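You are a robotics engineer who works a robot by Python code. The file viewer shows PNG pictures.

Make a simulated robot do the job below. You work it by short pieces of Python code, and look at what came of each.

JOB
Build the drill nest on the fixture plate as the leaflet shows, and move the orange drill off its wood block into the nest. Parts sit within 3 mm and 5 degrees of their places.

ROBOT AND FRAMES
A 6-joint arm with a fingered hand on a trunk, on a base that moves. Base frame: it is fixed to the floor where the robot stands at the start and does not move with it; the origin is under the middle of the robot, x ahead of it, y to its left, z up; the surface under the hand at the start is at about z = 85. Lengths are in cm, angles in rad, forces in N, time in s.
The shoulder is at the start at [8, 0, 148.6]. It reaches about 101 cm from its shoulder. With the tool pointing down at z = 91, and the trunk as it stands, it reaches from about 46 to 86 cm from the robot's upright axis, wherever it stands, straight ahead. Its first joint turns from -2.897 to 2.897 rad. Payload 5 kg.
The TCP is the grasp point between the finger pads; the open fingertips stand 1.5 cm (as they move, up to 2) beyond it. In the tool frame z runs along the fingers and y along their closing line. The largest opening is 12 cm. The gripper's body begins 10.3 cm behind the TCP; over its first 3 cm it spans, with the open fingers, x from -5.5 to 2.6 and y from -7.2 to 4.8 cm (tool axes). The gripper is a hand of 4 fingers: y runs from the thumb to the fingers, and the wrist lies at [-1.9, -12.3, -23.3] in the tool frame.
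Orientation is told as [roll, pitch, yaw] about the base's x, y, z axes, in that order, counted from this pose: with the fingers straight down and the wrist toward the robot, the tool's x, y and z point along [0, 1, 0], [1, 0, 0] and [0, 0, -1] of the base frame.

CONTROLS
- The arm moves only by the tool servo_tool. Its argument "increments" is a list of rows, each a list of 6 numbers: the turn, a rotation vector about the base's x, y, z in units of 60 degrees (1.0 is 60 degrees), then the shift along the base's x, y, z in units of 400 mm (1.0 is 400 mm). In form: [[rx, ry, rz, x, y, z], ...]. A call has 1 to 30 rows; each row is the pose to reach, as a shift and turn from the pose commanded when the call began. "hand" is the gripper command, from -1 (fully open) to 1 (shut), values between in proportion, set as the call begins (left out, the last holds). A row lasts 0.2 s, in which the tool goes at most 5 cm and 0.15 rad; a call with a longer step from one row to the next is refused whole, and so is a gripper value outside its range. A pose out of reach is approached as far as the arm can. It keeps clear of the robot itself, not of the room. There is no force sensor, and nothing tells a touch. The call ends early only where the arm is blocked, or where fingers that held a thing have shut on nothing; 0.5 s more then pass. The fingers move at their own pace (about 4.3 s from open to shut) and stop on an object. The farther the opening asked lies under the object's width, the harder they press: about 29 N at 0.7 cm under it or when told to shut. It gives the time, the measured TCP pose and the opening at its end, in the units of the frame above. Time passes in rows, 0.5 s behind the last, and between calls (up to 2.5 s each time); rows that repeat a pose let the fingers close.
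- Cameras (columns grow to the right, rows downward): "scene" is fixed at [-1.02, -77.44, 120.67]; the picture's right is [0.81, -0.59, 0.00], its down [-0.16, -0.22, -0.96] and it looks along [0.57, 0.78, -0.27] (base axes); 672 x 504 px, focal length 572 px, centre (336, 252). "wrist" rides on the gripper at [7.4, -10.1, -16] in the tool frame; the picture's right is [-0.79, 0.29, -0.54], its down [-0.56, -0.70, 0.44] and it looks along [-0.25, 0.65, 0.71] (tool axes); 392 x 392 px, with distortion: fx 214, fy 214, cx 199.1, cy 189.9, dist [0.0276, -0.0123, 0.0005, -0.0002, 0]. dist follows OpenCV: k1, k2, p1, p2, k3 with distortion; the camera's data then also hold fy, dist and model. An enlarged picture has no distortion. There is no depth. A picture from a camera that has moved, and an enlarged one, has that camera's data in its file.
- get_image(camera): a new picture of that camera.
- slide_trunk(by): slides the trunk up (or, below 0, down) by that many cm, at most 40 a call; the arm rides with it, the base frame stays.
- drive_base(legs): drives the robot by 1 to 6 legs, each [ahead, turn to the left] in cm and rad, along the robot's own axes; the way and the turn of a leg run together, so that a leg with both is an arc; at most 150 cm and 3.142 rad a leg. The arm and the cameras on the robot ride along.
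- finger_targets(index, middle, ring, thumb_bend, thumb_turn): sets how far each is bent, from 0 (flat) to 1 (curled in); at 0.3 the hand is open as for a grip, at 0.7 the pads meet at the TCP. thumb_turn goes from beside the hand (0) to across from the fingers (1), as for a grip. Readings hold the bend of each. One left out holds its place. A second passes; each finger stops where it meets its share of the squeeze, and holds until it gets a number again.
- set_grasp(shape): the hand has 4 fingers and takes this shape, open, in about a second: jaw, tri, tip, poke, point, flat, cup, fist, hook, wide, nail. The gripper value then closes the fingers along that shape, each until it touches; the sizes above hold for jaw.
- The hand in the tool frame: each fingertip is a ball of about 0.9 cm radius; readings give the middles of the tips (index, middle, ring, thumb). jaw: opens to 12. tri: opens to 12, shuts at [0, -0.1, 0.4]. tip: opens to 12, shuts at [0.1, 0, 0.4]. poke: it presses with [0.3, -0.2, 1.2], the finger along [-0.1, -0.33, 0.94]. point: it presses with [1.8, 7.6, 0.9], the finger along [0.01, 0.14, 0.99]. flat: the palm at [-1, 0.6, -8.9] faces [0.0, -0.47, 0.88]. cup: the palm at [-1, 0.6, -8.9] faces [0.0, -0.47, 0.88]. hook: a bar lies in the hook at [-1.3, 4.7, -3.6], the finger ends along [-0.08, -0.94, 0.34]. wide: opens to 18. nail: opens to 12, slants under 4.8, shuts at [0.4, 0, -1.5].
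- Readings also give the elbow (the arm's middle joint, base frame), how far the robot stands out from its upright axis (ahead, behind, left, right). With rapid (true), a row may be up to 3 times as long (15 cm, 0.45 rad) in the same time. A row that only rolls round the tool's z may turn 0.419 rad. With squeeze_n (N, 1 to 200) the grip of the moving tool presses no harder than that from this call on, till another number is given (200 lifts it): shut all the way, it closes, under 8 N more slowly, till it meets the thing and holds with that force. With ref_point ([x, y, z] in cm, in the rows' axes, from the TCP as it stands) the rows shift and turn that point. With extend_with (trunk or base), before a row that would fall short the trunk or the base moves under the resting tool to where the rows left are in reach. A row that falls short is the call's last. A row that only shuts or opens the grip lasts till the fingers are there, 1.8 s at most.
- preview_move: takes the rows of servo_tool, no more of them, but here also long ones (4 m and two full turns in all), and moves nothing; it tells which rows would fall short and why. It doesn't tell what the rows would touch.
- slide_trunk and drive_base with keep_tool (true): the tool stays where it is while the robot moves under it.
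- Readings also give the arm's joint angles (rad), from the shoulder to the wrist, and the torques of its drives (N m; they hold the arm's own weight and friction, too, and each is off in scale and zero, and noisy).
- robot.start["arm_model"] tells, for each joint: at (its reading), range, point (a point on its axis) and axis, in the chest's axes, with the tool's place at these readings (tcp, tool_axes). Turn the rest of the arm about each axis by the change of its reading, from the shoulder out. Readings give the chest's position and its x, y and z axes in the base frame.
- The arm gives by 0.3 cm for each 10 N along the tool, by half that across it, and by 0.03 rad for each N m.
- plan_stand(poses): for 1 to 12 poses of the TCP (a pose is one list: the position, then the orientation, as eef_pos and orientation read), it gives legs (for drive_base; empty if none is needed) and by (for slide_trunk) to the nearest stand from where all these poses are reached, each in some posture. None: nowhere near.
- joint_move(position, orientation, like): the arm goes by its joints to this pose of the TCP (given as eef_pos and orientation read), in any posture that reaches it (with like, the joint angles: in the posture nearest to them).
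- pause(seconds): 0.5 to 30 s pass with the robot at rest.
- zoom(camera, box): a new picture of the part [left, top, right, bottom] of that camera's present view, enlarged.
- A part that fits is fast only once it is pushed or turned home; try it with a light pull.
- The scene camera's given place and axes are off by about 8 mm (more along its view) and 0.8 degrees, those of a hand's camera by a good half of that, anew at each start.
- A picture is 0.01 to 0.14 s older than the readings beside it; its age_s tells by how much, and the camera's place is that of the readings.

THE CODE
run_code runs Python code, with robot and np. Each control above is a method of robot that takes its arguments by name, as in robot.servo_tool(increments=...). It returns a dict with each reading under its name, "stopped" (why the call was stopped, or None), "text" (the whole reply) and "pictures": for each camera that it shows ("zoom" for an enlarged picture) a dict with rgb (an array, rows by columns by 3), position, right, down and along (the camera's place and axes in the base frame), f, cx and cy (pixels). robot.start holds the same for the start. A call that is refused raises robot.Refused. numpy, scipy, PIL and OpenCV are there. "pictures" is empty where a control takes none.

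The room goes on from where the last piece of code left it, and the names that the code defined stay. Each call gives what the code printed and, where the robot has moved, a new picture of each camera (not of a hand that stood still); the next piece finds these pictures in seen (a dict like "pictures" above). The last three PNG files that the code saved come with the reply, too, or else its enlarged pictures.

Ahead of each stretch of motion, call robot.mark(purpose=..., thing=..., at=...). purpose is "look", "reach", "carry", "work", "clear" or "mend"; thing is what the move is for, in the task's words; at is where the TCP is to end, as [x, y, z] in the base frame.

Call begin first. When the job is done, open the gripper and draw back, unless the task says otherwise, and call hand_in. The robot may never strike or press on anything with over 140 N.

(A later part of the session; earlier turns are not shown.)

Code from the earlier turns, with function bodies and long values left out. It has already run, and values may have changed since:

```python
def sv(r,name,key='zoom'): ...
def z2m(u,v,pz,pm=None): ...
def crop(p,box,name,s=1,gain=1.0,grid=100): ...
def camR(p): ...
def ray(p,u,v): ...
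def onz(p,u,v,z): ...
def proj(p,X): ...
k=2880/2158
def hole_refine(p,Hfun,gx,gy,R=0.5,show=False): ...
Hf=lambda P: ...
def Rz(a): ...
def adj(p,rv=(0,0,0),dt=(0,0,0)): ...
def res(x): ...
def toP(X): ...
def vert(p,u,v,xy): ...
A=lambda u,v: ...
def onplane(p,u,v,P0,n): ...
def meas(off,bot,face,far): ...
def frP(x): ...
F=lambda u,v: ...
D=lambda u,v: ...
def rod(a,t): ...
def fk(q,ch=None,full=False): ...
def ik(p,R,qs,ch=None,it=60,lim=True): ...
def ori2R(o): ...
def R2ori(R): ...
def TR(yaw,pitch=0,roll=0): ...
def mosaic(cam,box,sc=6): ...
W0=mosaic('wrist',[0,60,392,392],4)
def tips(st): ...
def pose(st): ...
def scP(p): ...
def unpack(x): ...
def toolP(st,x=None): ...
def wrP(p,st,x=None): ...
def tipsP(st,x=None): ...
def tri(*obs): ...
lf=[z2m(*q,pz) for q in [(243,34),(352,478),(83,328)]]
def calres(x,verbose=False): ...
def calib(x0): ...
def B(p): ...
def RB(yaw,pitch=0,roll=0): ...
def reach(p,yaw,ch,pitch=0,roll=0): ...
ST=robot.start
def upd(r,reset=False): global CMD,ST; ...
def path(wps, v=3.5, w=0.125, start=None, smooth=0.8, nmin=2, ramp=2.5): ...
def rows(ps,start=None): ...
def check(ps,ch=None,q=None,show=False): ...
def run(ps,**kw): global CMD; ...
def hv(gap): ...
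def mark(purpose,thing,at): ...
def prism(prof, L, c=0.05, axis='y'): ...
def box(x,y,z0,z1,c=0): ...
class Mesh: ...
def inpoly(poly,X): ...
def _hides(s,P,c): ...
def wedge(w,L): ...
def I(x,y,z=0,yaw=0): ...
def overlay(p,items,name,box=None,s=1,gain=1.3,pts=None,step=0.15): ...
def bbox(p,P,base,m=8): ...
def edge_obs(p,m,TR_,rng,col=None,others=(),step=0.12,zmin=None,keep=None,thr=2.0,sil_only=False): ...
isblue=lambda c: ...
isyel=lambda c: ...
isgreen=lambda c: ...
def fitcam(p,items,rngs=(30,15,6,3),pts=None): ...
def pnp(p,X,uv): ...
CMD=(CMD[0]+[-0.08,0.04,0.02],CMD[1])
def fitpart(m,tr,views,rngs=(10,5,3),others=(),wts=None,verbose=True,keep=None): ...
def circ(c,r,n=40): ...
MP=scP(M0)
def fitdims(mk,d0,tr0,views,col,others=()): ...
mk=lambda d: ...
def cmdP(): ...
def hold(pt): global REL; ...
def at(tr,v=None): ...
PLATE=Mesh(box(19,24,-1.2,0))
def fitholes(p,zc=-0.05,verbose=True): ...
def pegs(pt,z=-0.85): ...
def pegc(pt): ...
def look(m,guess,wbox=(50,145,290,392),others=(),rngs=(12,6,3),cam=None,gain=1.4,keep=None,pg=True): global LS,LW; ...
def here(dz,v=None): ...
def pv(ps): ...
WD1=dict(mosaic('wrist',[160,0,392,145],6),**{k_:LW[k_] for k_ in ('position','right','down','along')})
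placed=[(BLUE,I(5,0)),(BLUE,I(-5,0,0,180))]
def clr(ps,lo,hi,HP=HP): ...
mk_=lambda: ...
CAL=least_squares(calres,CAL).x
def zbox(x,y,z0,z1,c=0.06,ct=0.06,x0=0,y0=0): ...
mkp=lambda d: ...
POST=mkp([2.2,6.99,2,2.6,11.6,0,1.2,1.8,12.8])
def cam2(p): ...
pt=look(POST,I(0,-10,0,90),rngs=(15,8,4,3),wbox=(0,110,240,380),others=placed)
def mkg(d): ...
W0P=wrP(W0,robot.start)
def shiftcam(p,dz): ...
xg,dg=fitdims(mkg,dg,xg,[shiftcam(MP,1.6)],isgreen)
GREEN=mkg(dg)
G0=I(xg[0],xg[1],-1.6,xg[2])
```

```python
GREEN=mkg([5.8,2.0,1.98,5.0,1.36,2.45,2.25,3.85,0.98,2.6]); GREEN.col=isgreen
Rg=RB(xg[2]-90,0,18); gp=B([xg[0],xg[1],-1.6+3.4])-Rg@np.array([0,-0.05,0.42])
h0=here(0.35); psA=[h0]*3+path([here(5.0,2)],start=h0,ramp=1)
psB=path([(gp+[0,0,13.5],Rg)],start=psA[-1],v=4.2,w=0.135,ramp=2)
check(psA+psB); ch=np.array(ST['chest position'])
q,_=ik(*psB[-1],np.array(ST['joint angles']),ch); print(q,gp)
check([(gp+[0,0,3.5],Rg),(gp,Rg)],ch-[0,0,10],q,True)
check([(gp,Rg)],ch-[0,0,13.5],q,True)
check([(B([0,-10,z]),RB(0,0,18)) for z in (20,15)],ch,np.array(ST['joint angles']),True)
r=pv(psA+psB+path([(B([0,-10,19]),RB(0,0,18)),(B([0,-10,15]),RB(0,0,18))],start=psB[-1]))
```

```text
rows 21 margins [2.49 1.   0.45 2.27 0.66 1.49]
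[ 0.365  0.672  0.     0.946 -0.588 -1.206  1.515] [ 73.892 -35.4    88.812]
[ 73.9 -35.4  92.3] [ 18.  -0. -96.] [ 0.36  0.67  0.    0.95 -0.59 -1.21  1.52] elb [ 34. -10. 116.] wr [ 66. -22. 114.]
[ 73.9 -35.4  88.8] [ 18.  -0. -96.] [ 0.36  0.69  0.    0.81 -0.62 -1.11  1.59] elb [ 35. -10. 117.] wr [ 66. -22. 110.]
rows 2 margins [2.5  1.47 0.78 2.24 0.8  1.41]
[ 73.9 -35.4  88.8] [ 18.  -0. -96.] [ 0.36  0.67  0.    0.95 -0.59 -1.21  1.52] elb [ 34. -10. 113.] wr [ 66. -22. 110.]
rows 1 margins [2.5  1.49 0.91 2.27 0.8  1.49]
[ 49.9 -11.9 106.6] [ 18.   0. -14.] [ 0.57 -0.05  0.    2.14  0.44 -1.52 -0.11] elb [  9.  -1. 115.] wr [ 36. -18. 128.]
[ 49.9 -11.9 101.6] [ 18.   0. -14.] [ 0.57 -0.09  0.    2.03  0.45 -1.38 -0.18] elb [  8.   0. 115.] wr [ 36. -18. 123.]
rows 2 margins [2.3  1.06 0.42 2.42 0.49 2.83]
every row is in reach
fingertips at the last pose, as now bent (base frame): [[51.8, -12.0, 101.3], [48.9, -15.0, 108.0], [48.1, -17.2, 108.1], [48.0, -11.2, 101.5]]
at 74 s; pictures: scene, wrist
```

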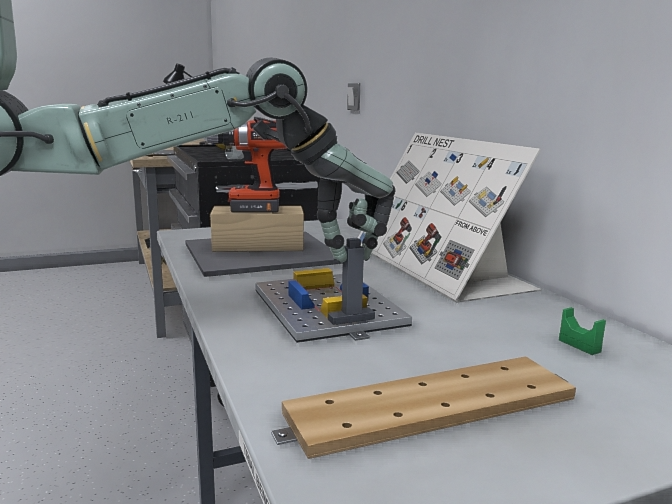

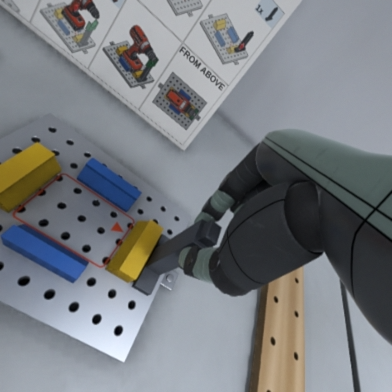

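```python
mark('clear','grey post',here(5)[0])
run([here(0.35)]*3,hand=hv(8.2))
mark('reach','green cradle',gp)
ps=path([here(5.0,2),(gp+[0,0,13.5],Rg)],v=4.2,w=0.135,ramp=2,smooth=0.8)
print(clr(ps,(-1.3,-11,0),(1.3,-9,12.8),np.array([(0,5,.5,1),(0,-5,.4,1),(0,3,.5,1),(0,-3,.4,1)])))
if check(ps):
    r=run(ps)
    if not r['stopped']:
        z0=ST['chest position'][2]; r=robot.slide_trunk(by=-10); CMD=(CMD[0]-[0,0,10],CMD[1]); upd(r)
        W5=mosaic('wrist',[100,150,300,345],6); S5=mosaic('scene',[525,275,637,359])
        overlay(wrP(W5,ST),[(GREEN,G0)],'a.png',pts=tipsP(ST),s=0.8); overlay(scP(S5),[(GREEN,G0)],'b.png',pts=tipsP(ST),s=1.3)
```

```text
t 75.0 stop None TCP(P) [  0.07 -10.17  10.86] rpy [-0.45 -0.59  2.24] err [ 0.03 -0.07  0.22] [ 0.33 -0.11  0.25] gap 3.7
   tips [[0.09, 2.65, 0.45], [-1.11, -0.38, -6.54], [-3.34, -0.74, -7.47], [0.11, -2.88, 0.34]] bend [0.57, 0.99, 1.0, 0.57, 1.0] 
   q [0.365, -0.154, 0.0, 2.005, 0.096, -1.203, -0.166] tau [0.39, 8.41, 0.32, 8.19, 0.39, 1.21, 0.06] chest [0.02, 0.04, 155.6]
[ 0.7  0.7  0.9  1.3  1.3  1.6  3.1  5.8  8.8 12.  15.3 18.6 22.1 25.4 27.6 28.4]
rows 16 margins [2.49 1.   0.46 2.28 0.67 1.49]
t 78.9 stop None TCP(P) [ 29.13 -27.01  15.9 ] rpy [ 18.    -0.06 -82.1 ] err [ 0.18 -0.05  0.2 ] [-0.06  0.   -0.03] gap 7.94
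   tips [[-0.03, 5.05, 0.48], [-1.07, -0.5, -5.63], [-3.3, -0.82, -6.5], [-0.02, -5.07, 0.28]] bend [0.42, 0.93, 0.95, 0.44, 1.0] 
   q [0.363, 0.667, 0.0, 0.958, -0.59, -1.215, 1.513] tau [-0.6, 26.41, 0.51, 7.64, -1.13, 0.7, 0.09] chest [0.0, 0.03, 155.6]
t 80.7 stop None TCP(P) [ 29.06 -27.01   5.9 ] rpy [ 18.06  -0.23 -82.04] err [ 0.11 -0.03  0.2 ] [-0.23 -0.04  0.03] gap 7.94
   tips [[-0.03, 5.05, 0.48], [-1.07, -0.5, -5.63], [-3.3, -0.82, -6.5], [-0.02, -5.07, 0.28]] bend [0.42, 0.93, 0.95, 0.44, 1.0] 
   q [0.363, 0.667, 0.0, 0.963, -0.59, -1.215, 1.51] tau [0.43, 27.14, -0.31, 7.97, -1.07, 0.89, 0.15] chest [-0.05, 0.06, 145.66]
at 81 s; pictures: scene, wrist, a.png, b.png
```

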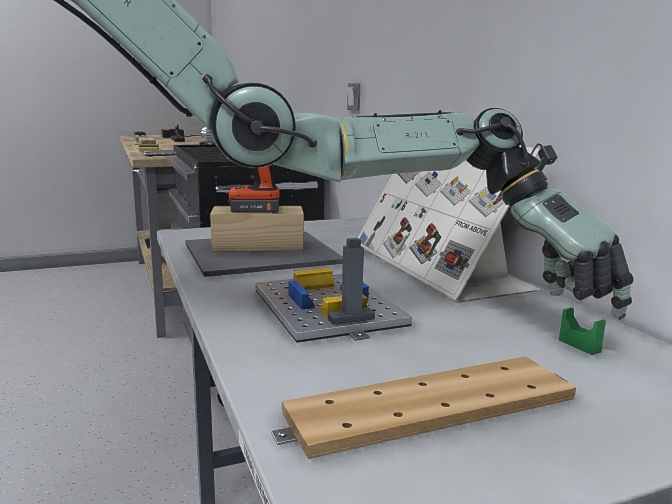

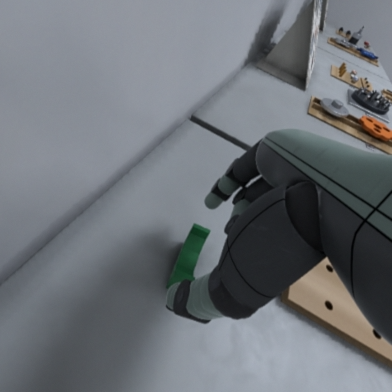

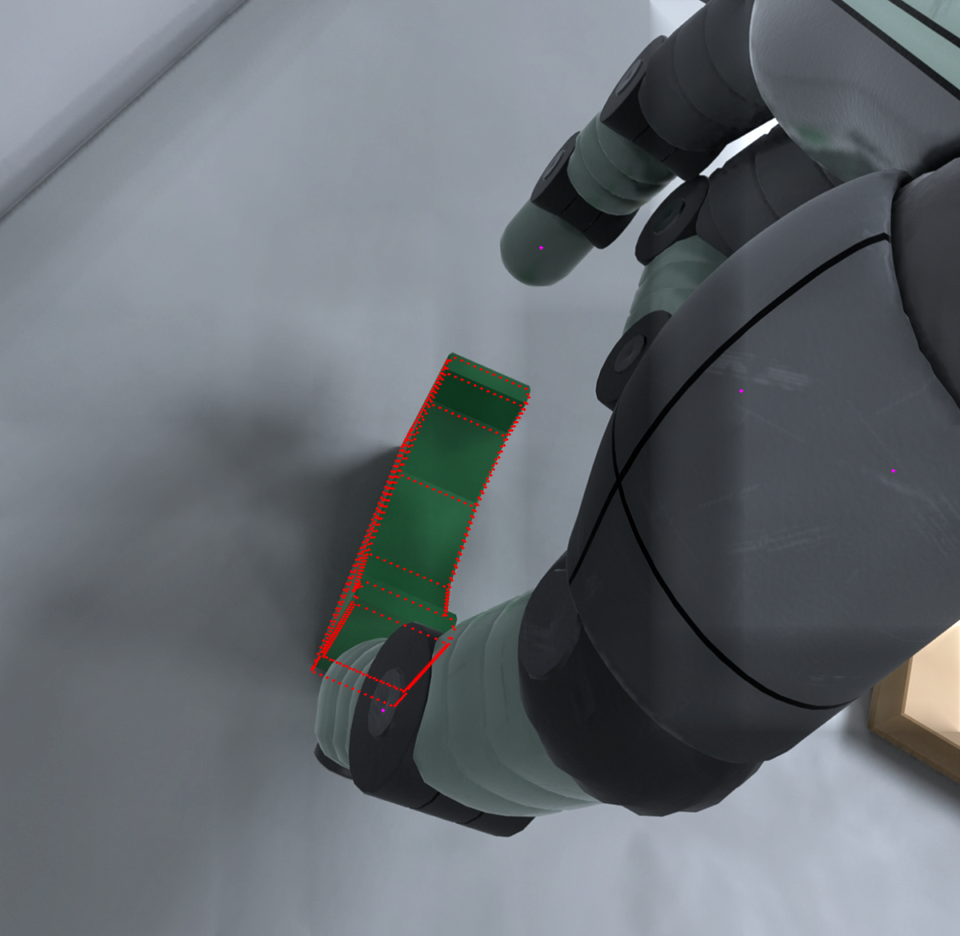

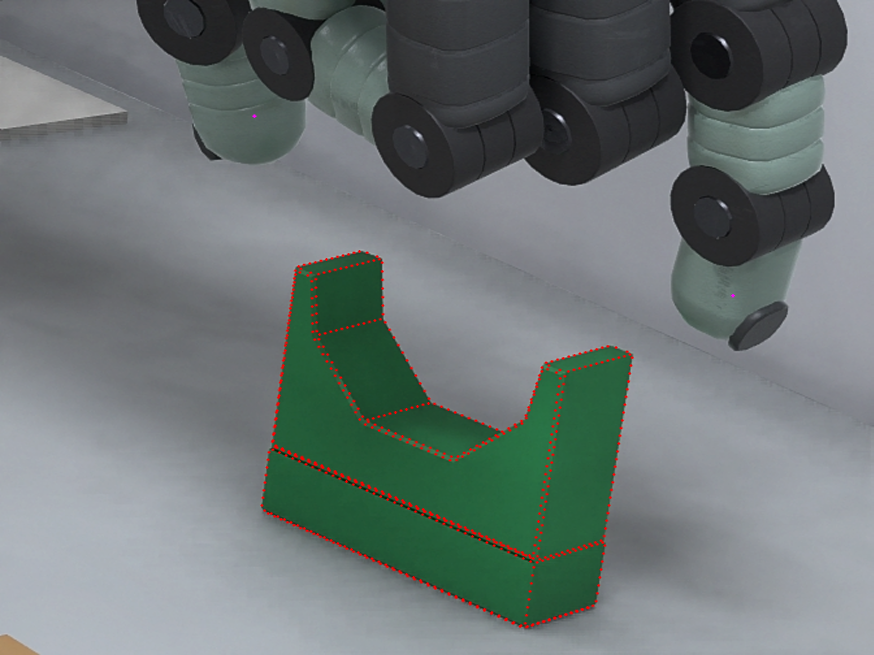

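```python
CMD=(CMD[0]+[0.1,-0.04,0.19],CMD[1])
tp,tR=toolP(ST); s5=scP(S5)
X=onplane(s5,548/1.3,130/1.3,tp+tR[:,0]*-2.1,tR[:,0]); pip=(X-tp)@tR; print('middle PIP',pip)
X=onplane(s5,411/1.3,147/1.3,tp+tR[:,0]*-4.5,tR[:,0]); print('ring PIP',(X-tp)@tR)
X=onplane(s5,712/1.3,217/1.3,tp+tR[:,0]*-0.9,tR[:,0]); print('index DIP',(X-tp)@tR)
X=onplane(s5,712/1.3,55/1.3,tp+tR[:,0]*-0.7,tR[:,0]); print('index PIP',(X-tp)@tR)
a=np.linspace(0,6.28,30); cyl=np.array([[x,pip[1]+np.cos(t),pip[2]+np.sin(t)] for x in np.linspace(-2.1,0,8) for t in a])
T_,R_,_,_=unpack(CAL); Xg=(((cyl@Rg.T+gp)-T_)@R_-G0[0])@G0[1]
d=np.linalg.norm(np.maximum(0,np.maximum(np.array([-1,-2.9,0])-Xg,Xg-np.array([1,2.9,5]))),axis=1).min(); print('clear',d)
if d>0.4:
    run(path([(gp,Rg)],v=1.6,ramp=1.5))
    r=run([CMD],hand=1,squeeze_n=20)
    pt=look(GREEN,G0,wbox=(130,170,260,335),cam=lambda p:p,rngs=(15,8,4,3),pg=False)
```

```text
middle PIP [-2.1    3.233 -3.326]
ring PIP [-4.5    2.404 -3.923]
index DIP [-0.9    5.398 -1.72 ]
index PIP [-0.7    5.447 -4.85 ]
clear 0.9651541961742963
t 81.8 stop None TCP(P) [ 28.88 -27.09   2.22] rpy [ 18.    -0.23 -81.98] err [-0.09 -0.07  0.02] [-0.23  0.02  0.09] gap 7.94
   tips [[-0.03, 5.05, 0.48], [-1.07, -0.5, -5.63], [-3.3, -0.82, -6.5], [-0.02, -5.07, 0.28]] bend [0.42, 0.93, 0.95, 0.44, 1.0] 
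   q [0.365, 0.677, 0.0, 0.833, -0.618, -1.115, 1.583] tau [1.03, 26.94, 0.87, 8.86, -1.12, 0.62, 0.14] chest [-0.02, 0.05, 145.66]
t 83.7 stop None TCP(P) [ 28.88 -27.09   2.21] rpy [ 18.    -0.23 -81.98] err [-0.09 -0.07  0.01] [-0.23  0.02  0.09] gap 5.19
   tips [[0.06, 3.4, 0.43], [-1.06, -0.34, -6.28], [-3.29, -0.73, -7.18], [0.0, -3.73, 0.24]] bend [0.53, 0.97, 0.99, 0.53, 1.0] 
   q [0.365, 0.677, 0.0, 0.833, -0.618, -1.115, 1.583] tau [1.0, 26.25, 0.36, 8.09, -1.07, 0.66, -0.08] chest [-0.02, 0.04, 145.66]
 cam vs reading [0. 0. 0.]
part n [477, 144] med 0.46 T [ 28.981 -27.089  -1.551] rpy [-0.08  2.14  7.73] sd [0.16 0.21 0.14] [0.01  0.015 0.009]
 pegs [ 29.286 -29.571  -2.397  28.613 -24.617  -2.404]
at 84 s; pictures: scene, wrist, a.png, b.png
```

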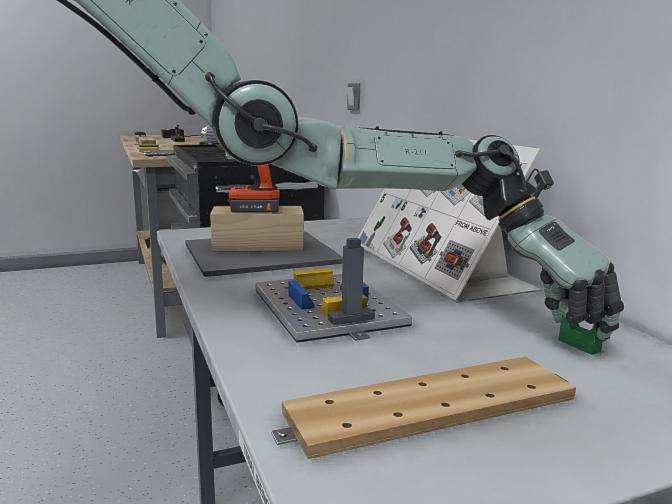

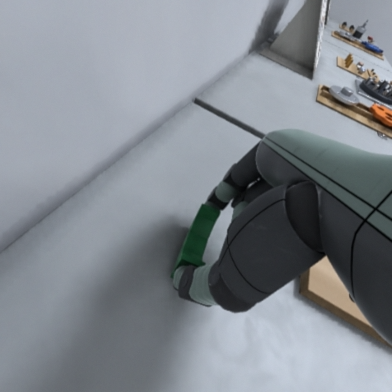

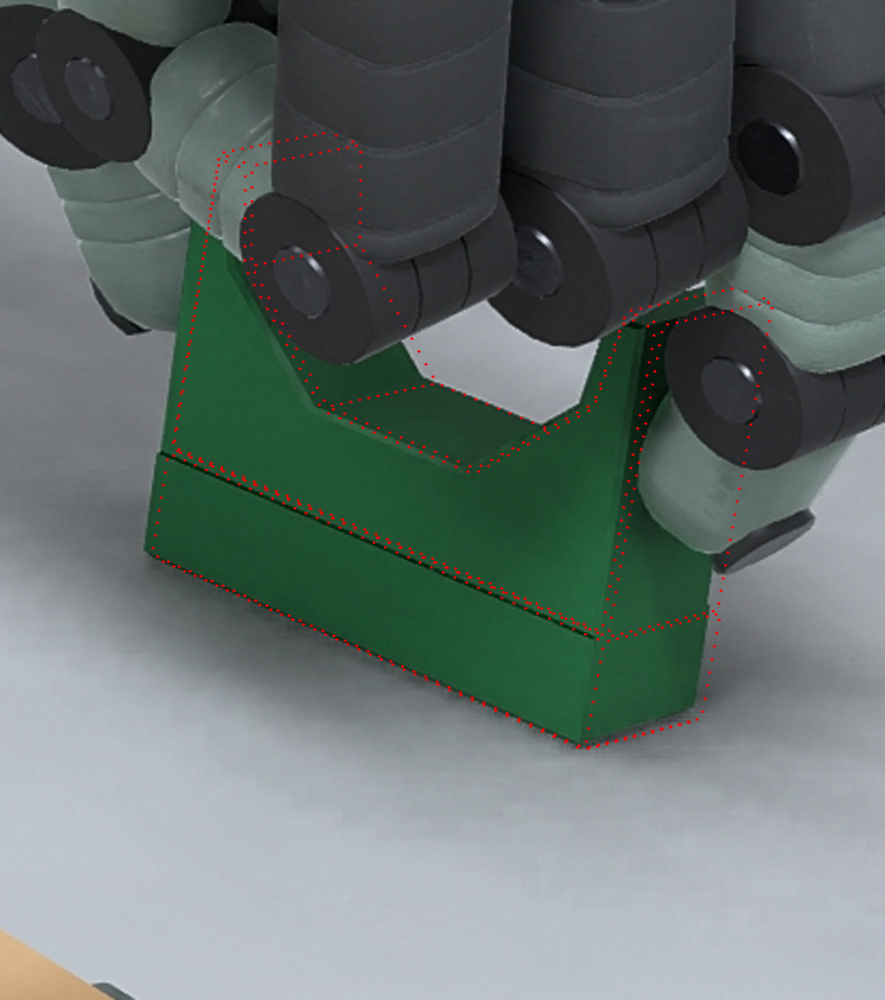

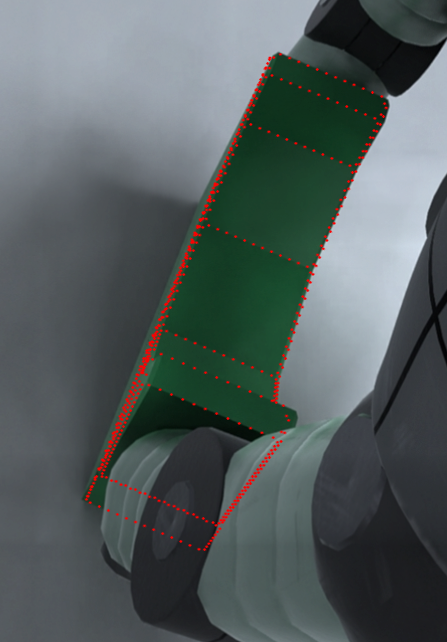

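```python
hold(I(29.0,-27.0,-1.57,7.9)); mark('carry','green cradle',at(I(0,-10,11.6,90))[0])
r=robot.slide_trunk(by=10); CMD=(CMD[0]+[0,0,10],CMD[1]); upd(r)
ps=path([at(I(6,-13.5,15.2,73)),at(I(0.2,-10.1,15.0,90)),at(I(0,-10,13.35,90),1.2)],v=4.0,w=0.13,smooth=0.9,ramp=2)
if check(ps) and 'every row' in pv(ps)['text'] and r['finger_gap']>4.8:
    run(ps)
    def cam2(p):
        p=fitholes(p); return fitcam(p,placed+[(PLATE,I(0,0))],(6,3))
    PLATE=Mesh(zbox(19,24,-1.2,0,0,0.05))
    pt=look(GREEN,I(0,-10,13.35,90),rngs=(25,15,8,4,3),wbox=(30,150,290,392),others=placed,pg=False)
```

```text
t 85.5 stop None TCP(P) [ 28.82 -27.09  12.12] rpy [ 18.    -0.23 -81.98] err [-0.14 -0.05 -0.08] [-0.23  0.02  0.09] gap 5.14
   tips [[0.06, 3.4, 0.43], [-1.09, -0.26, -6.86], [-3.23, -0.6, -7.77], [0.0, -3.73, 0.24]] bend [0.53, 1.0, 1.0, 0.53, 1.0] 
   q [0.365, 0.679, 0.0, 0.827, -0.62, -1.114, 1.585] tau [0.02, 26.68, 0.02, 9.28, -1.02, 0.51, 0.02] chest [0.0, 0.02, 155.61]
rows 15 margins [2.29 1.07 0.47 2.26 0.54 1.46]
every row is in reach
fingertips at the last pose, as now bent (base frame): [[53.2, -12.5, 103.3], [48.8, -15.0, 109.9], [47.9, -17.2, 110.1], [46.3, -11.0, 103.4]]
t 88.7 stop None TCP(P) [-0.01 -9.95 17.02] rpy [17.99  0.04  0.18] err [ 0.01  0.1  -0.1 ] [0.01 0.04 0.15] gap 5.04
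   tips [[-0.13, 3.36, 0.56], [-1.17, -0.22, -7.01], [-3.23, -0.6, -7.77], [0.07, -3.71, 0.31]] bend [0.53, 1.0, 1.0, 0.55, 1.0] 
   q [0.571, -0.082, 0.0, 2.077, 0.449, -1.438, -0.155] tau [0.02, 10.25, 0.7, 7.98, 0.96, 0.93, 0.08] chest [-0.03, 0.04, 155.61]
holes 14 r 0.414 rms 0.0093 cam [-9.865 -7.856 34.325]
 cam vs reading [-0.103 -0.037 -0.   ]
part n [506, 351] med 0.44 T [-0.072 -9.863 13.287] rpy [ 0.21  1.49 88.66] sd [0.22 0.14 0.16] [0.01  0.011 0.007]
 pegs [ 2.424 -9.943 12.428 -2.575 -9.826 12.446]
at 89 s; pictures: scene, wrist, a.png, b.png
```

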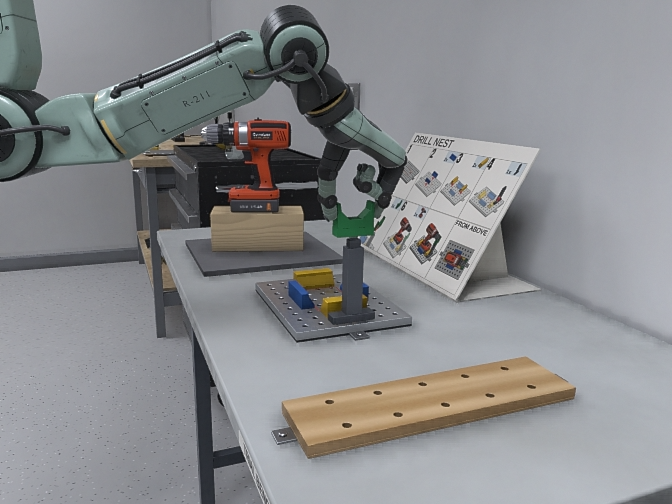

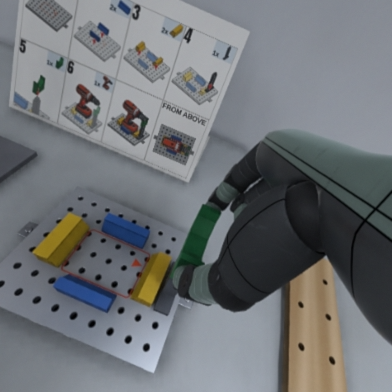

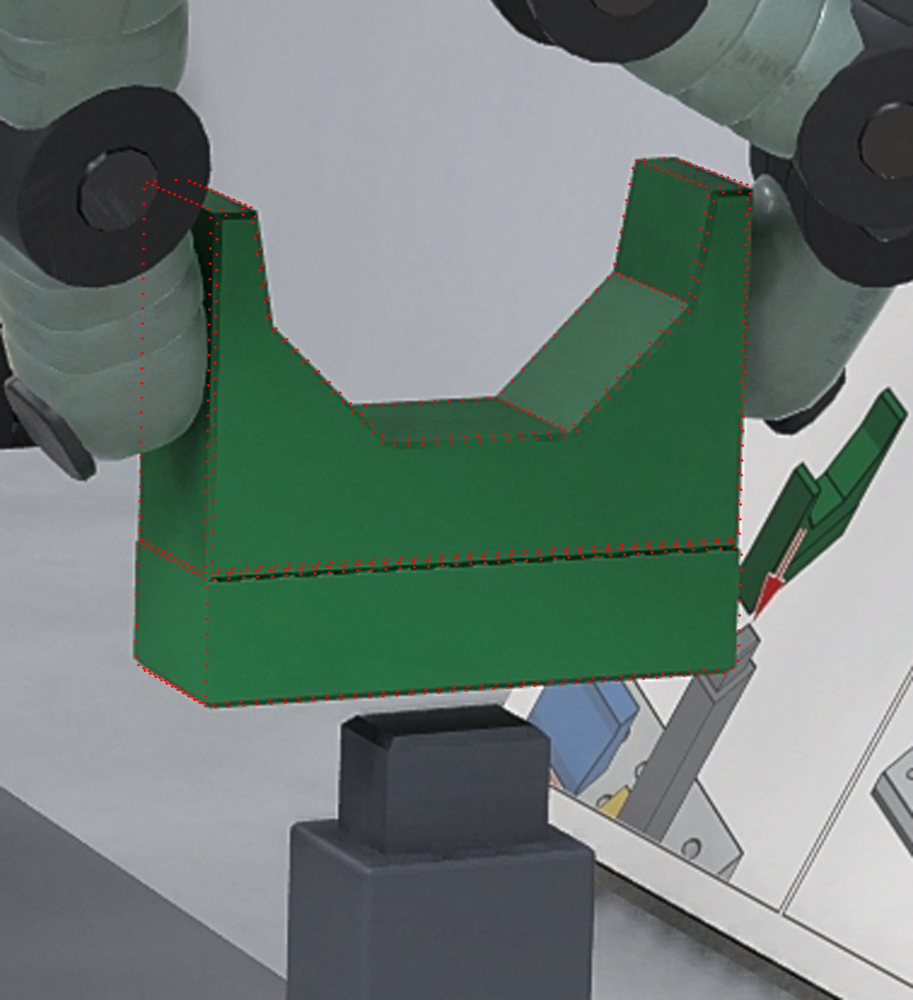

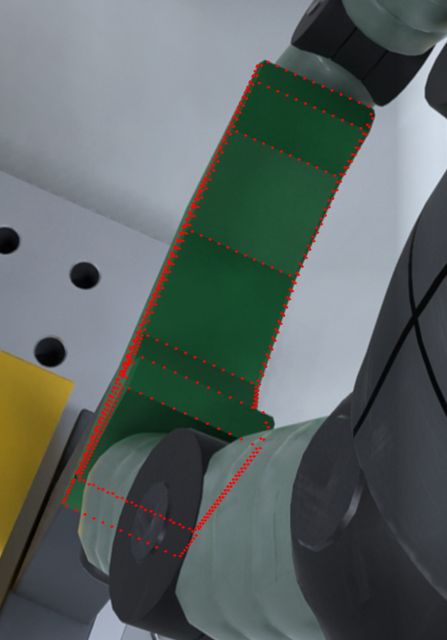

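```python
isgreen=lambda c:(c[...,1]>1.25*c[...,0]+3)&(c[...,1]>1.1*c[...,2]+1)
GREEN.col=isgreen
SD2=scP(mosaic('scene',[192,112,304,222]))
p1=fitpart(GREEN,I(0,-9.85,13.3,89),[LW,LS],(10,6,3,2))
p2=fitpart(GREEN,p1,[LS],(4,3,2))
LW2=fitcam(LW,placed[:4]+[(PLATE,I(0,0))],(5,3)); print(LW2['position'],LW['position'])
p3=fitpart(GREEN,p1,[LW2,LS],(10,6,3,2))
SP=scP(mosaic('scene',[320,230,385,330])); pp=fitpart(POST,I(0,-10,0,90),[SP],(4,3,2)); print(pp[0]+pp[1]@[0,0,12.8])
overlay(LW,[(GREEN,p1),placed[4]],'b.png',box=(780,280,1200,880),s=2,gain=1.6)
overlay(LS,[(GREEN,p1),placed[4]],'a.png',s=2.5,gain=1.4)
```

```text
part n [456, 506] med 0.18 T [-0.068 -9.801 13.284] rpy [ 0.22  0.23 89.18] sd [0.13 0.11 0.12] [0.007 0.006 0.005]
part n [507] med 0.1 T [-0.046 -9.747 13.272] rpy [ 0.27  0.13 88.97] sd [0.42 0.13 0.31] [0.058 0.127 0.029]
fitcam n 1613 med 0.26
[-9.863 -8.021 34.315] [-9.865 -7.856 34.325]
part n [456, 506] med 0.3 T [-0.099 -9.88  13.306] rpy [ 0.31  0.13 89.24] sd [0.13 0.11 0.13] [0.009 0.005 0.005]
part n [824] med 0.17 T [-0.018 -9.997 -0.012] rpy [ 0.05  0.11 90.35] sd [0.24 0.1  0.36] [0.036 0.076 0.034]
[-0.008 -9.971 12.788]
at 89 s; pictures: b.png, a.png
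```

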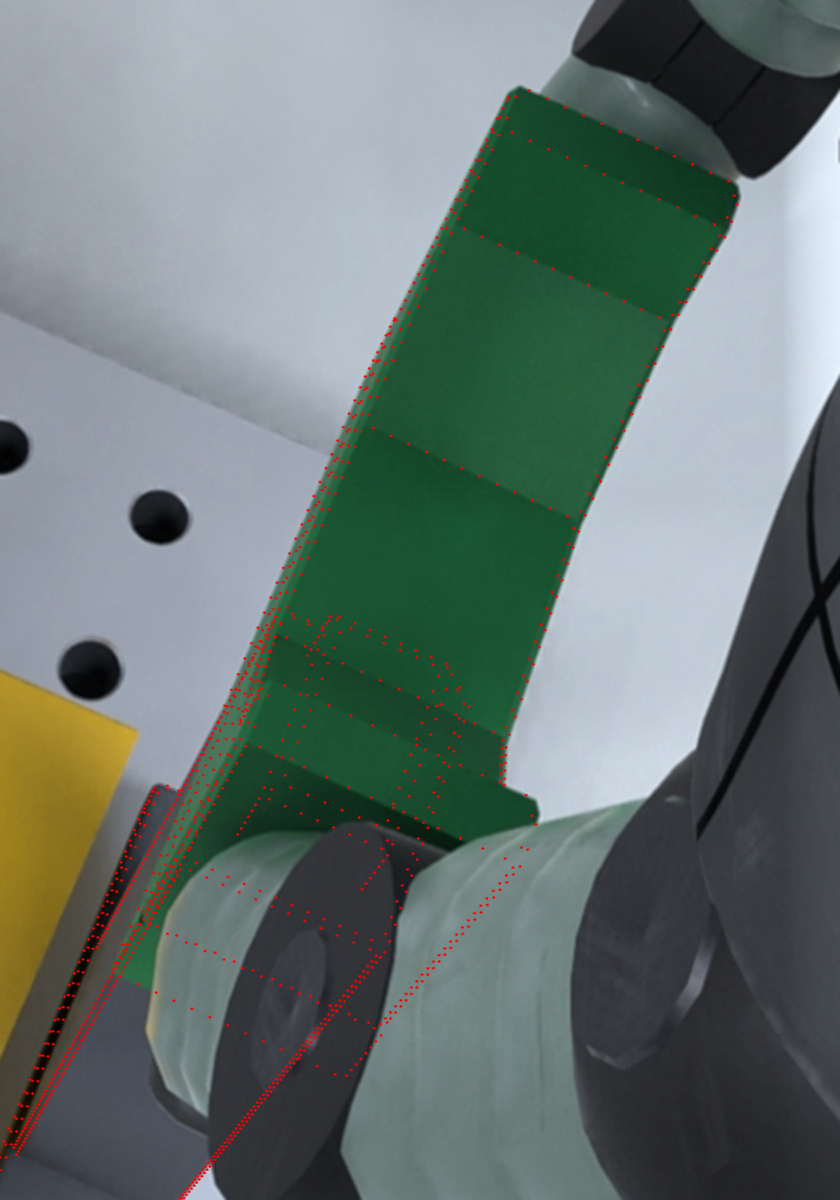

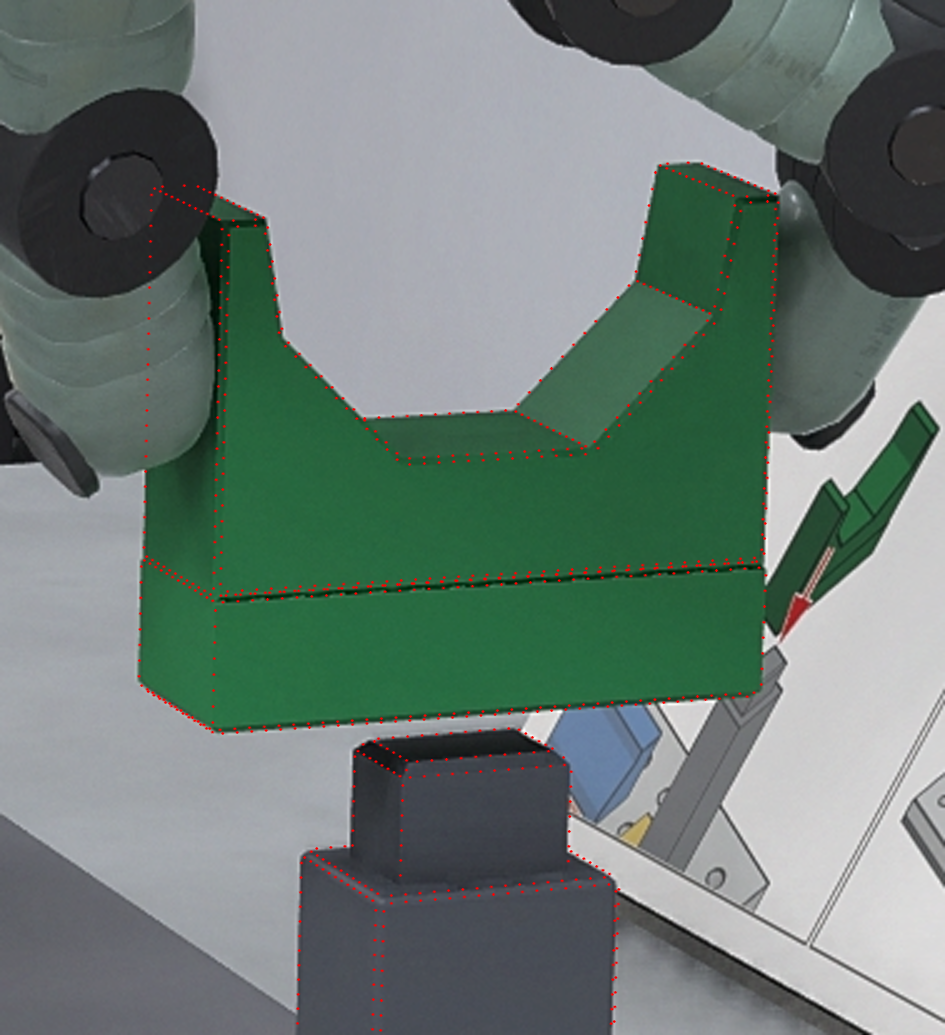

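```python
pt=(0.75*p1[0]+0.25*p3[0],p1[1]); hold(pt); mark('work','green cradle',at(I(0,-10,11.6,90))[0])
run([at(I(-0.02,-10,z,90.2)) for z in (13.02,12.75,12.45)])
pt=look(GREEN,I(0,-10,12.5,90),rngs=(15,8,4,2),wbox=(0,150,290,392),others=placed,pg=False)
SP=scP(mosaic('scene',[320,230,385,330])); pp=fitpart(POST,I(0,-10,0,90),[SP],(6,3,2),others=[(GREEN,pt)]); print(pp[0]+pp[1]@[0,0,12.8])
```

```text
t 89.6 stop None TCP(P) [  0.06 -10.26  16.2 ] rpy [18.57 -0.13  1.21] err [ 0.02 -0.02 -0.08] [0.36 0.01 0.16] gap 4.96
   tips [[0.01, 3.45, 0.5], [-1.17, -0.22, -7.01], [-3.23, -0.6, -7.77], [-0.14, -3.65, 0.25]] bend [0.52, 1.0, 1.0, 0.55, 1.0] 
   q [0.586, -0.082, 0.0, 2.049, 0.473, -1.424, -0.19] tau [0.48, 9.69, 0.79, 8.99, 0.88, 1.12, 0.07] chest [-0.04, 0.06, 155.61]
holes 22 r 0.415 rms 0.0089 cam [-9.93  -8.334 33.529]
 cam vs reading [-0.16   0.146  0.033]
part n [452, 483] med 0.28 T [-0.013 -9.992 12.471] rpy [-0.04 -0.18 91.67] sd [0.13 0.11 0.12] [0.008 0.005 0.006]
 pegs [  2.487  -9.916  11.623  -2.511 -10.062  11.619]
part n [675] med 0.16 T [-0.001 -9.958 -0.027] rpy [-0.04 -0.12 90.26] sd [0.28 0.12 0.37] [0.043 0.094 0.041]
[-0.009 -9.985 12.773]
at 90 s; pictures: scene, wrist, a.png, b.png
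```

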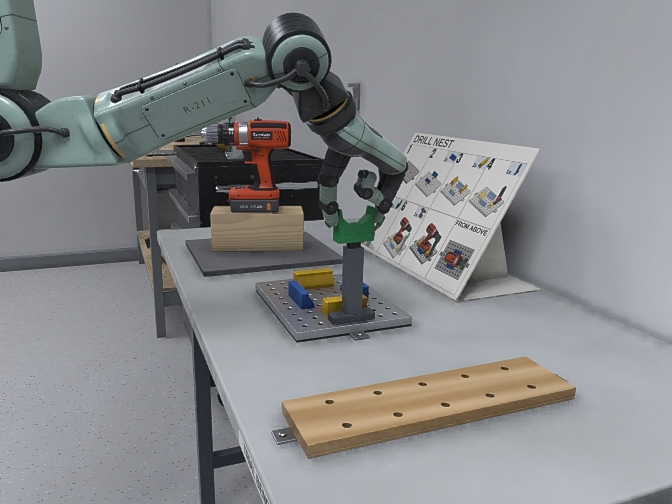

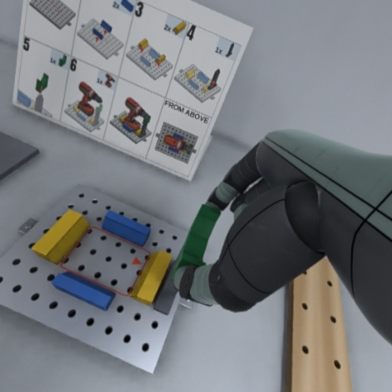

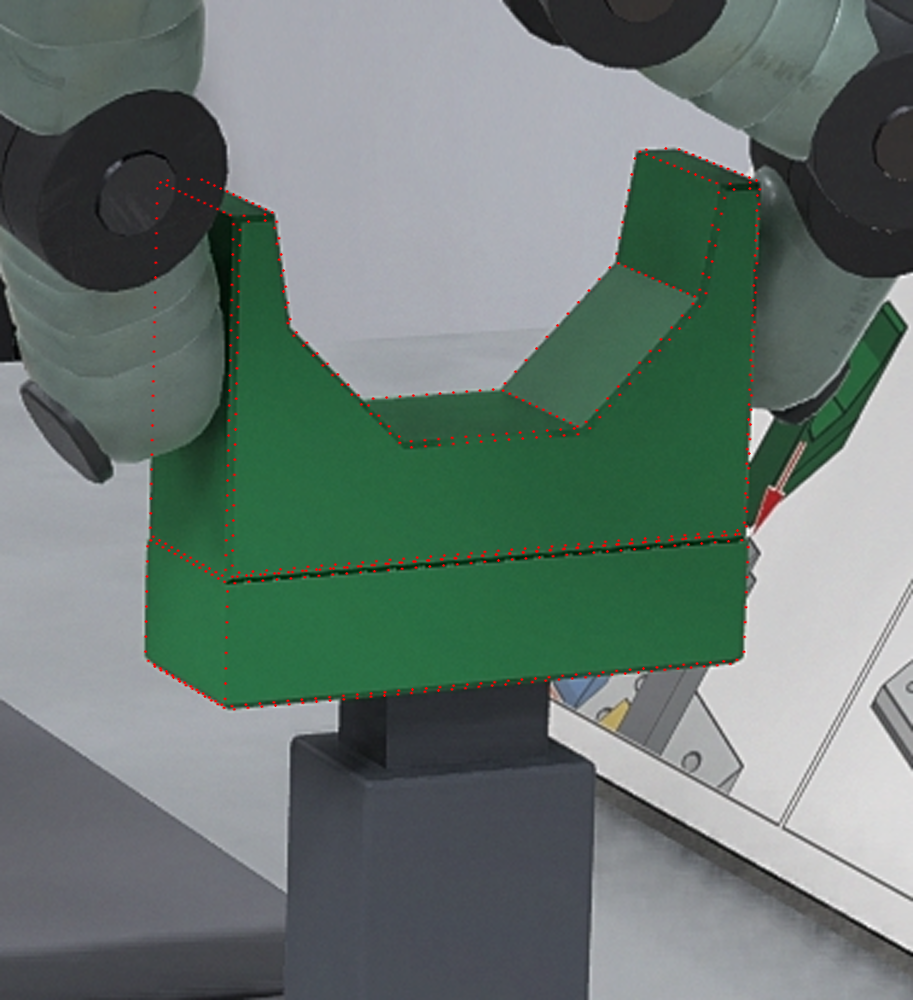

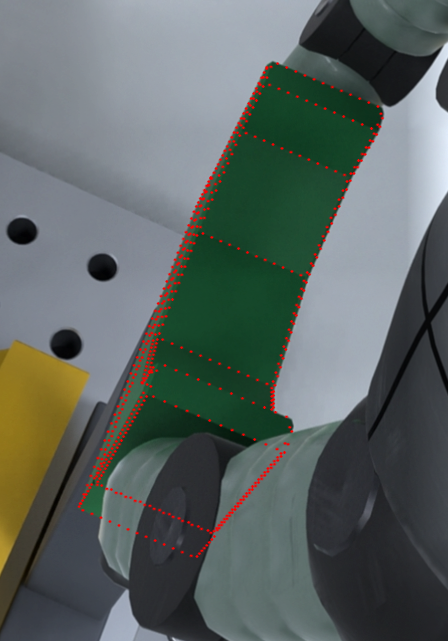

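```python
hold(pt)
run(path([at(I(-0.015,-9.99,11.38,90.3))],v=0.35,ramp=0.6))
pt=look(GREEN,I(0,-10,11.6,90),rngs=(15,8,4,2),wbox=(0,150,290,392),others=placed,pg=False)
SP=scP(mosaic('scene',[320,230,385,330])); pp=fitpart(POST,I(0,-10,0,90),[SP],(6,3,2),others=[(GREEN,pt)]); print(pp[0]+pp[1]@[0,0,12.8])
crop(SD2,[0,0,672,660],'c.png',2,1.3,50)
```

```text
t 90.7 stop None TCP(P) [ -0.01 -10.26  15.37] rpy [18.28 -0.3  -0.4 ] err [-0.05 -0.01  0.18] [ 0.2  -0.17 -0.07] gap 4.96
   tips [[0.01, 3.45, 0.5], [-1.17, -0.22, -7.01], [-3.23, -0.6, -7.77], [-0.14, -3.65, 0.25]] bend [0.52, 1.0, 1.0, 0.55, 1.0] 
   q [0.574, -0.099, 0.0, 2.04, 0.454, -1.382, -0.175] tau [0.34, 7.82, 0.75, 6.81, 0.32, 0.39, 0.05] chest [0.1, -0.04, 155.62]
holes 20 r 0.416 rms 0.0085 cam [-9.944 -7.939 32.622]
 cam vs reading [-0.104  0.177 -0.005]
part n [455, 509] med 0.33 T [-0.025 -9.962 11.621] rpy [-0.19  0.09 90.8 ] sd [0.13 0.1  0.12] [0.009 0.005 0.006]
 pegs [ 2.477 -9.928 10.78  -2.522 -9.998 10.763]
part n [607] med 0.14 T [ 0.03  -9.889 -0.053] rpy [-0.19 -0.08 90.18] sd [0.37 0.16 0.4 ] [0.07  0.155 0.067]
[-0.013 -9.907 12.747]
at 91 s; pictures: scene, wrist, a.png, b.png, c.png
```

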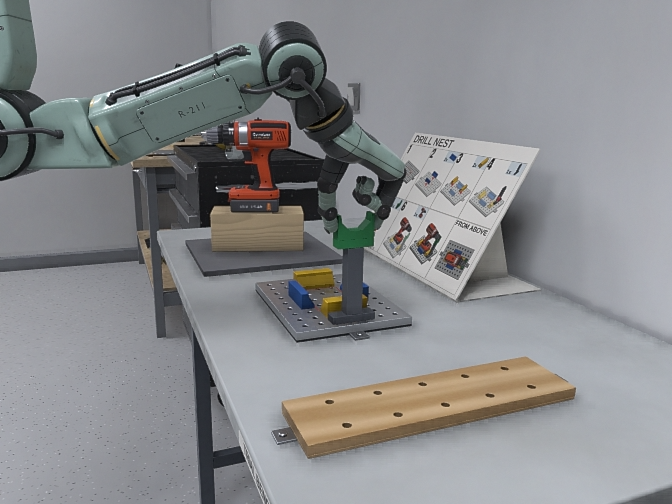

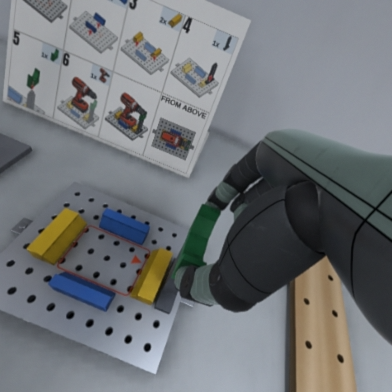

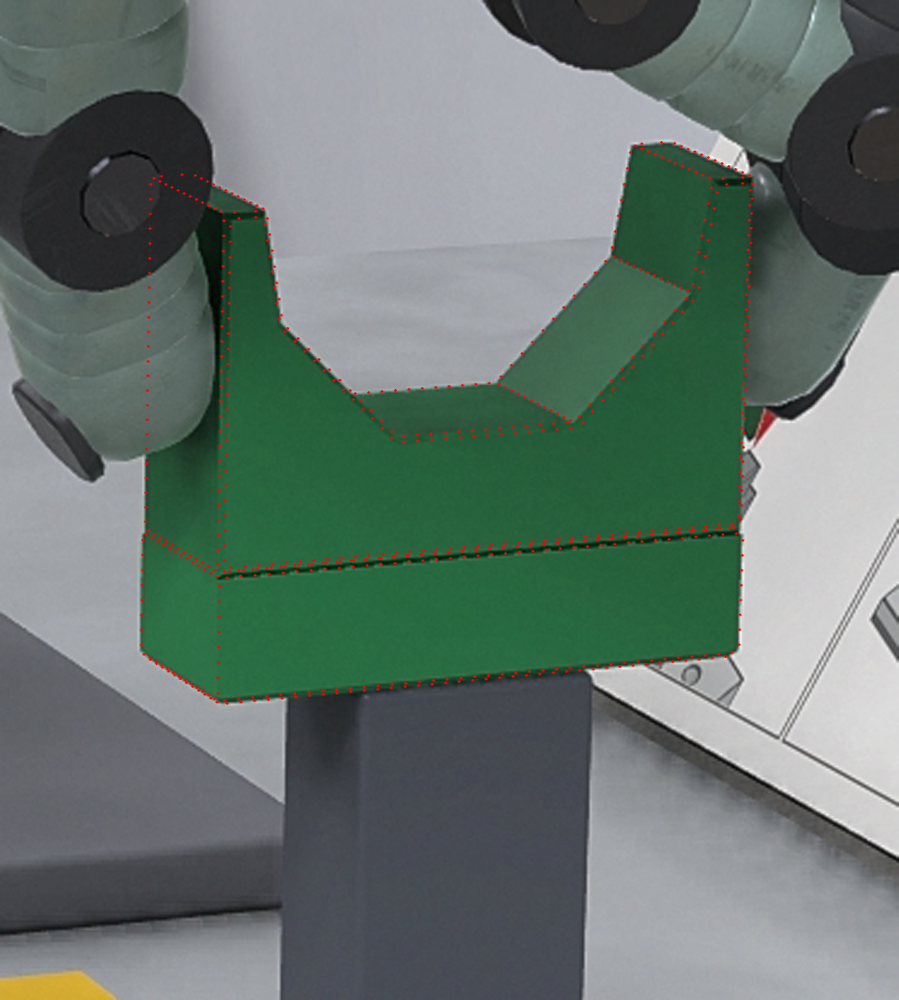

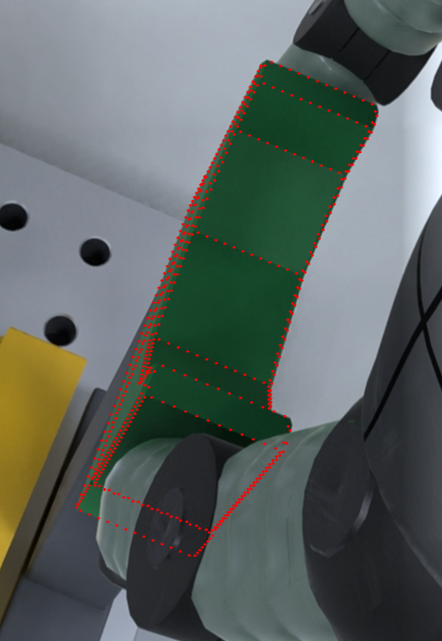

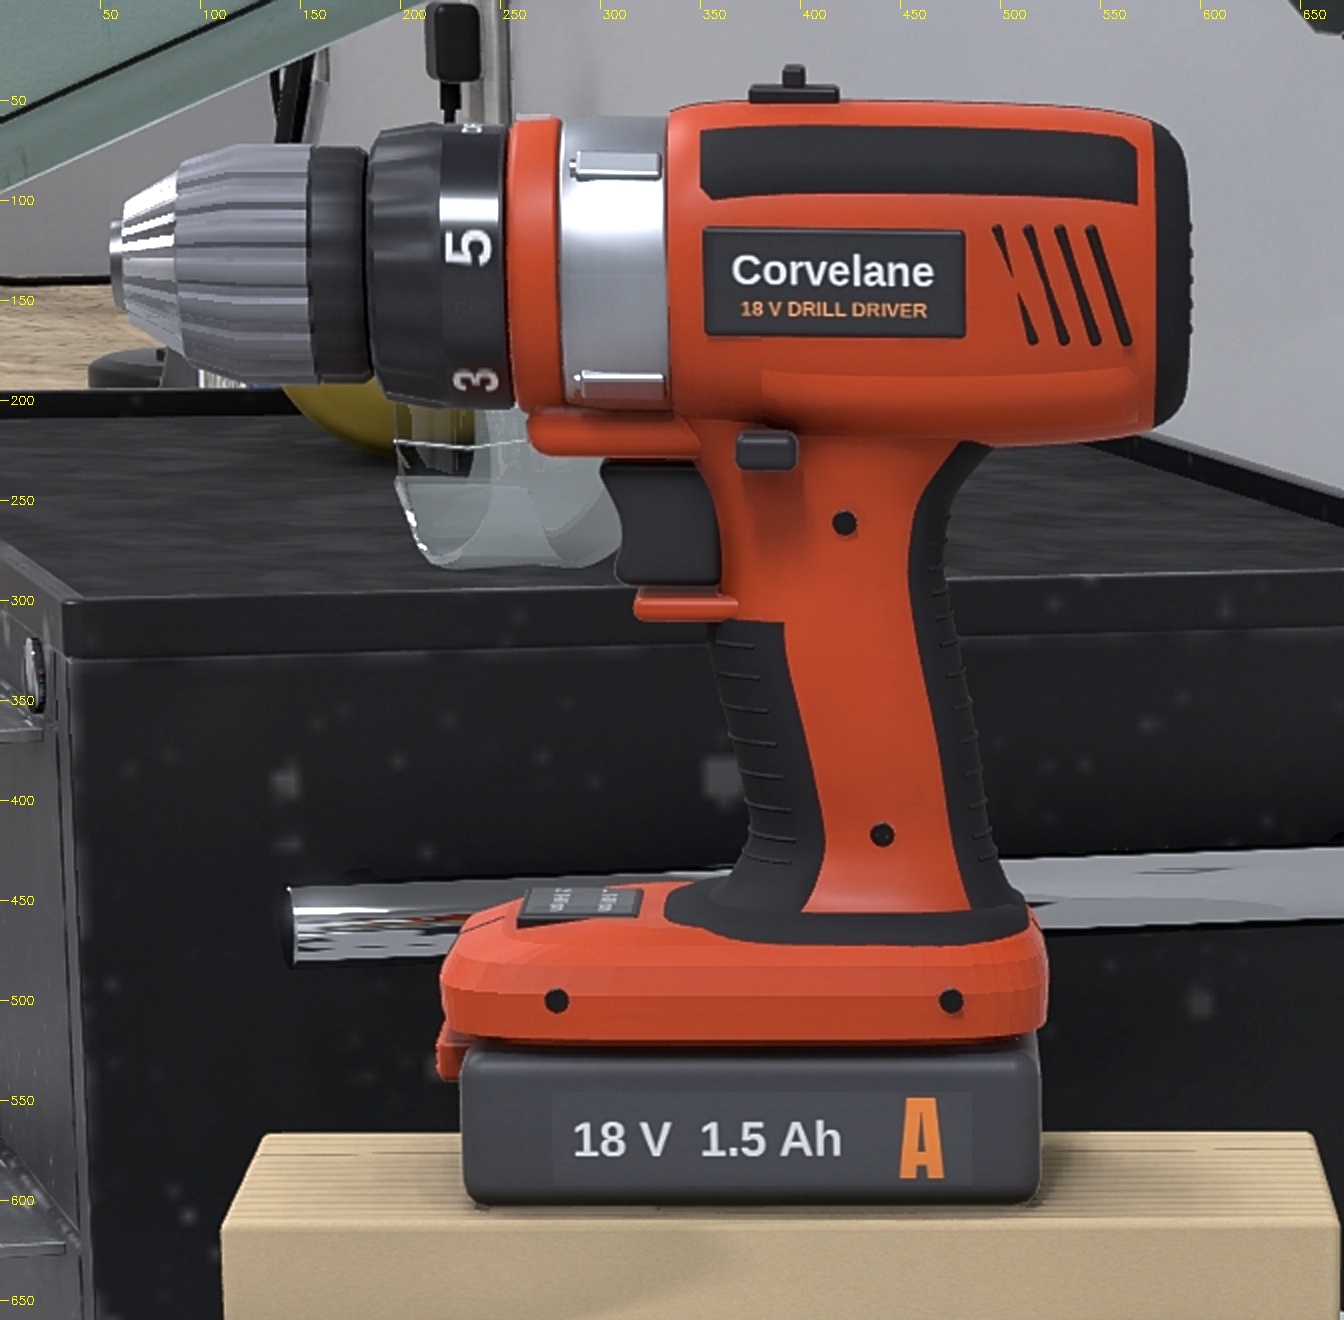

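```python
placed.append((GREEN,I(0,-10,11.6,90)))
crop(WD1,[250,0,1392,760],'a.png',1.4,1.3,50)
crop(W0P,[0,250,420,1080],'b.png',1.5,1.4,50)
```

```text
at 91 s; pictures: a.png, b.png
```

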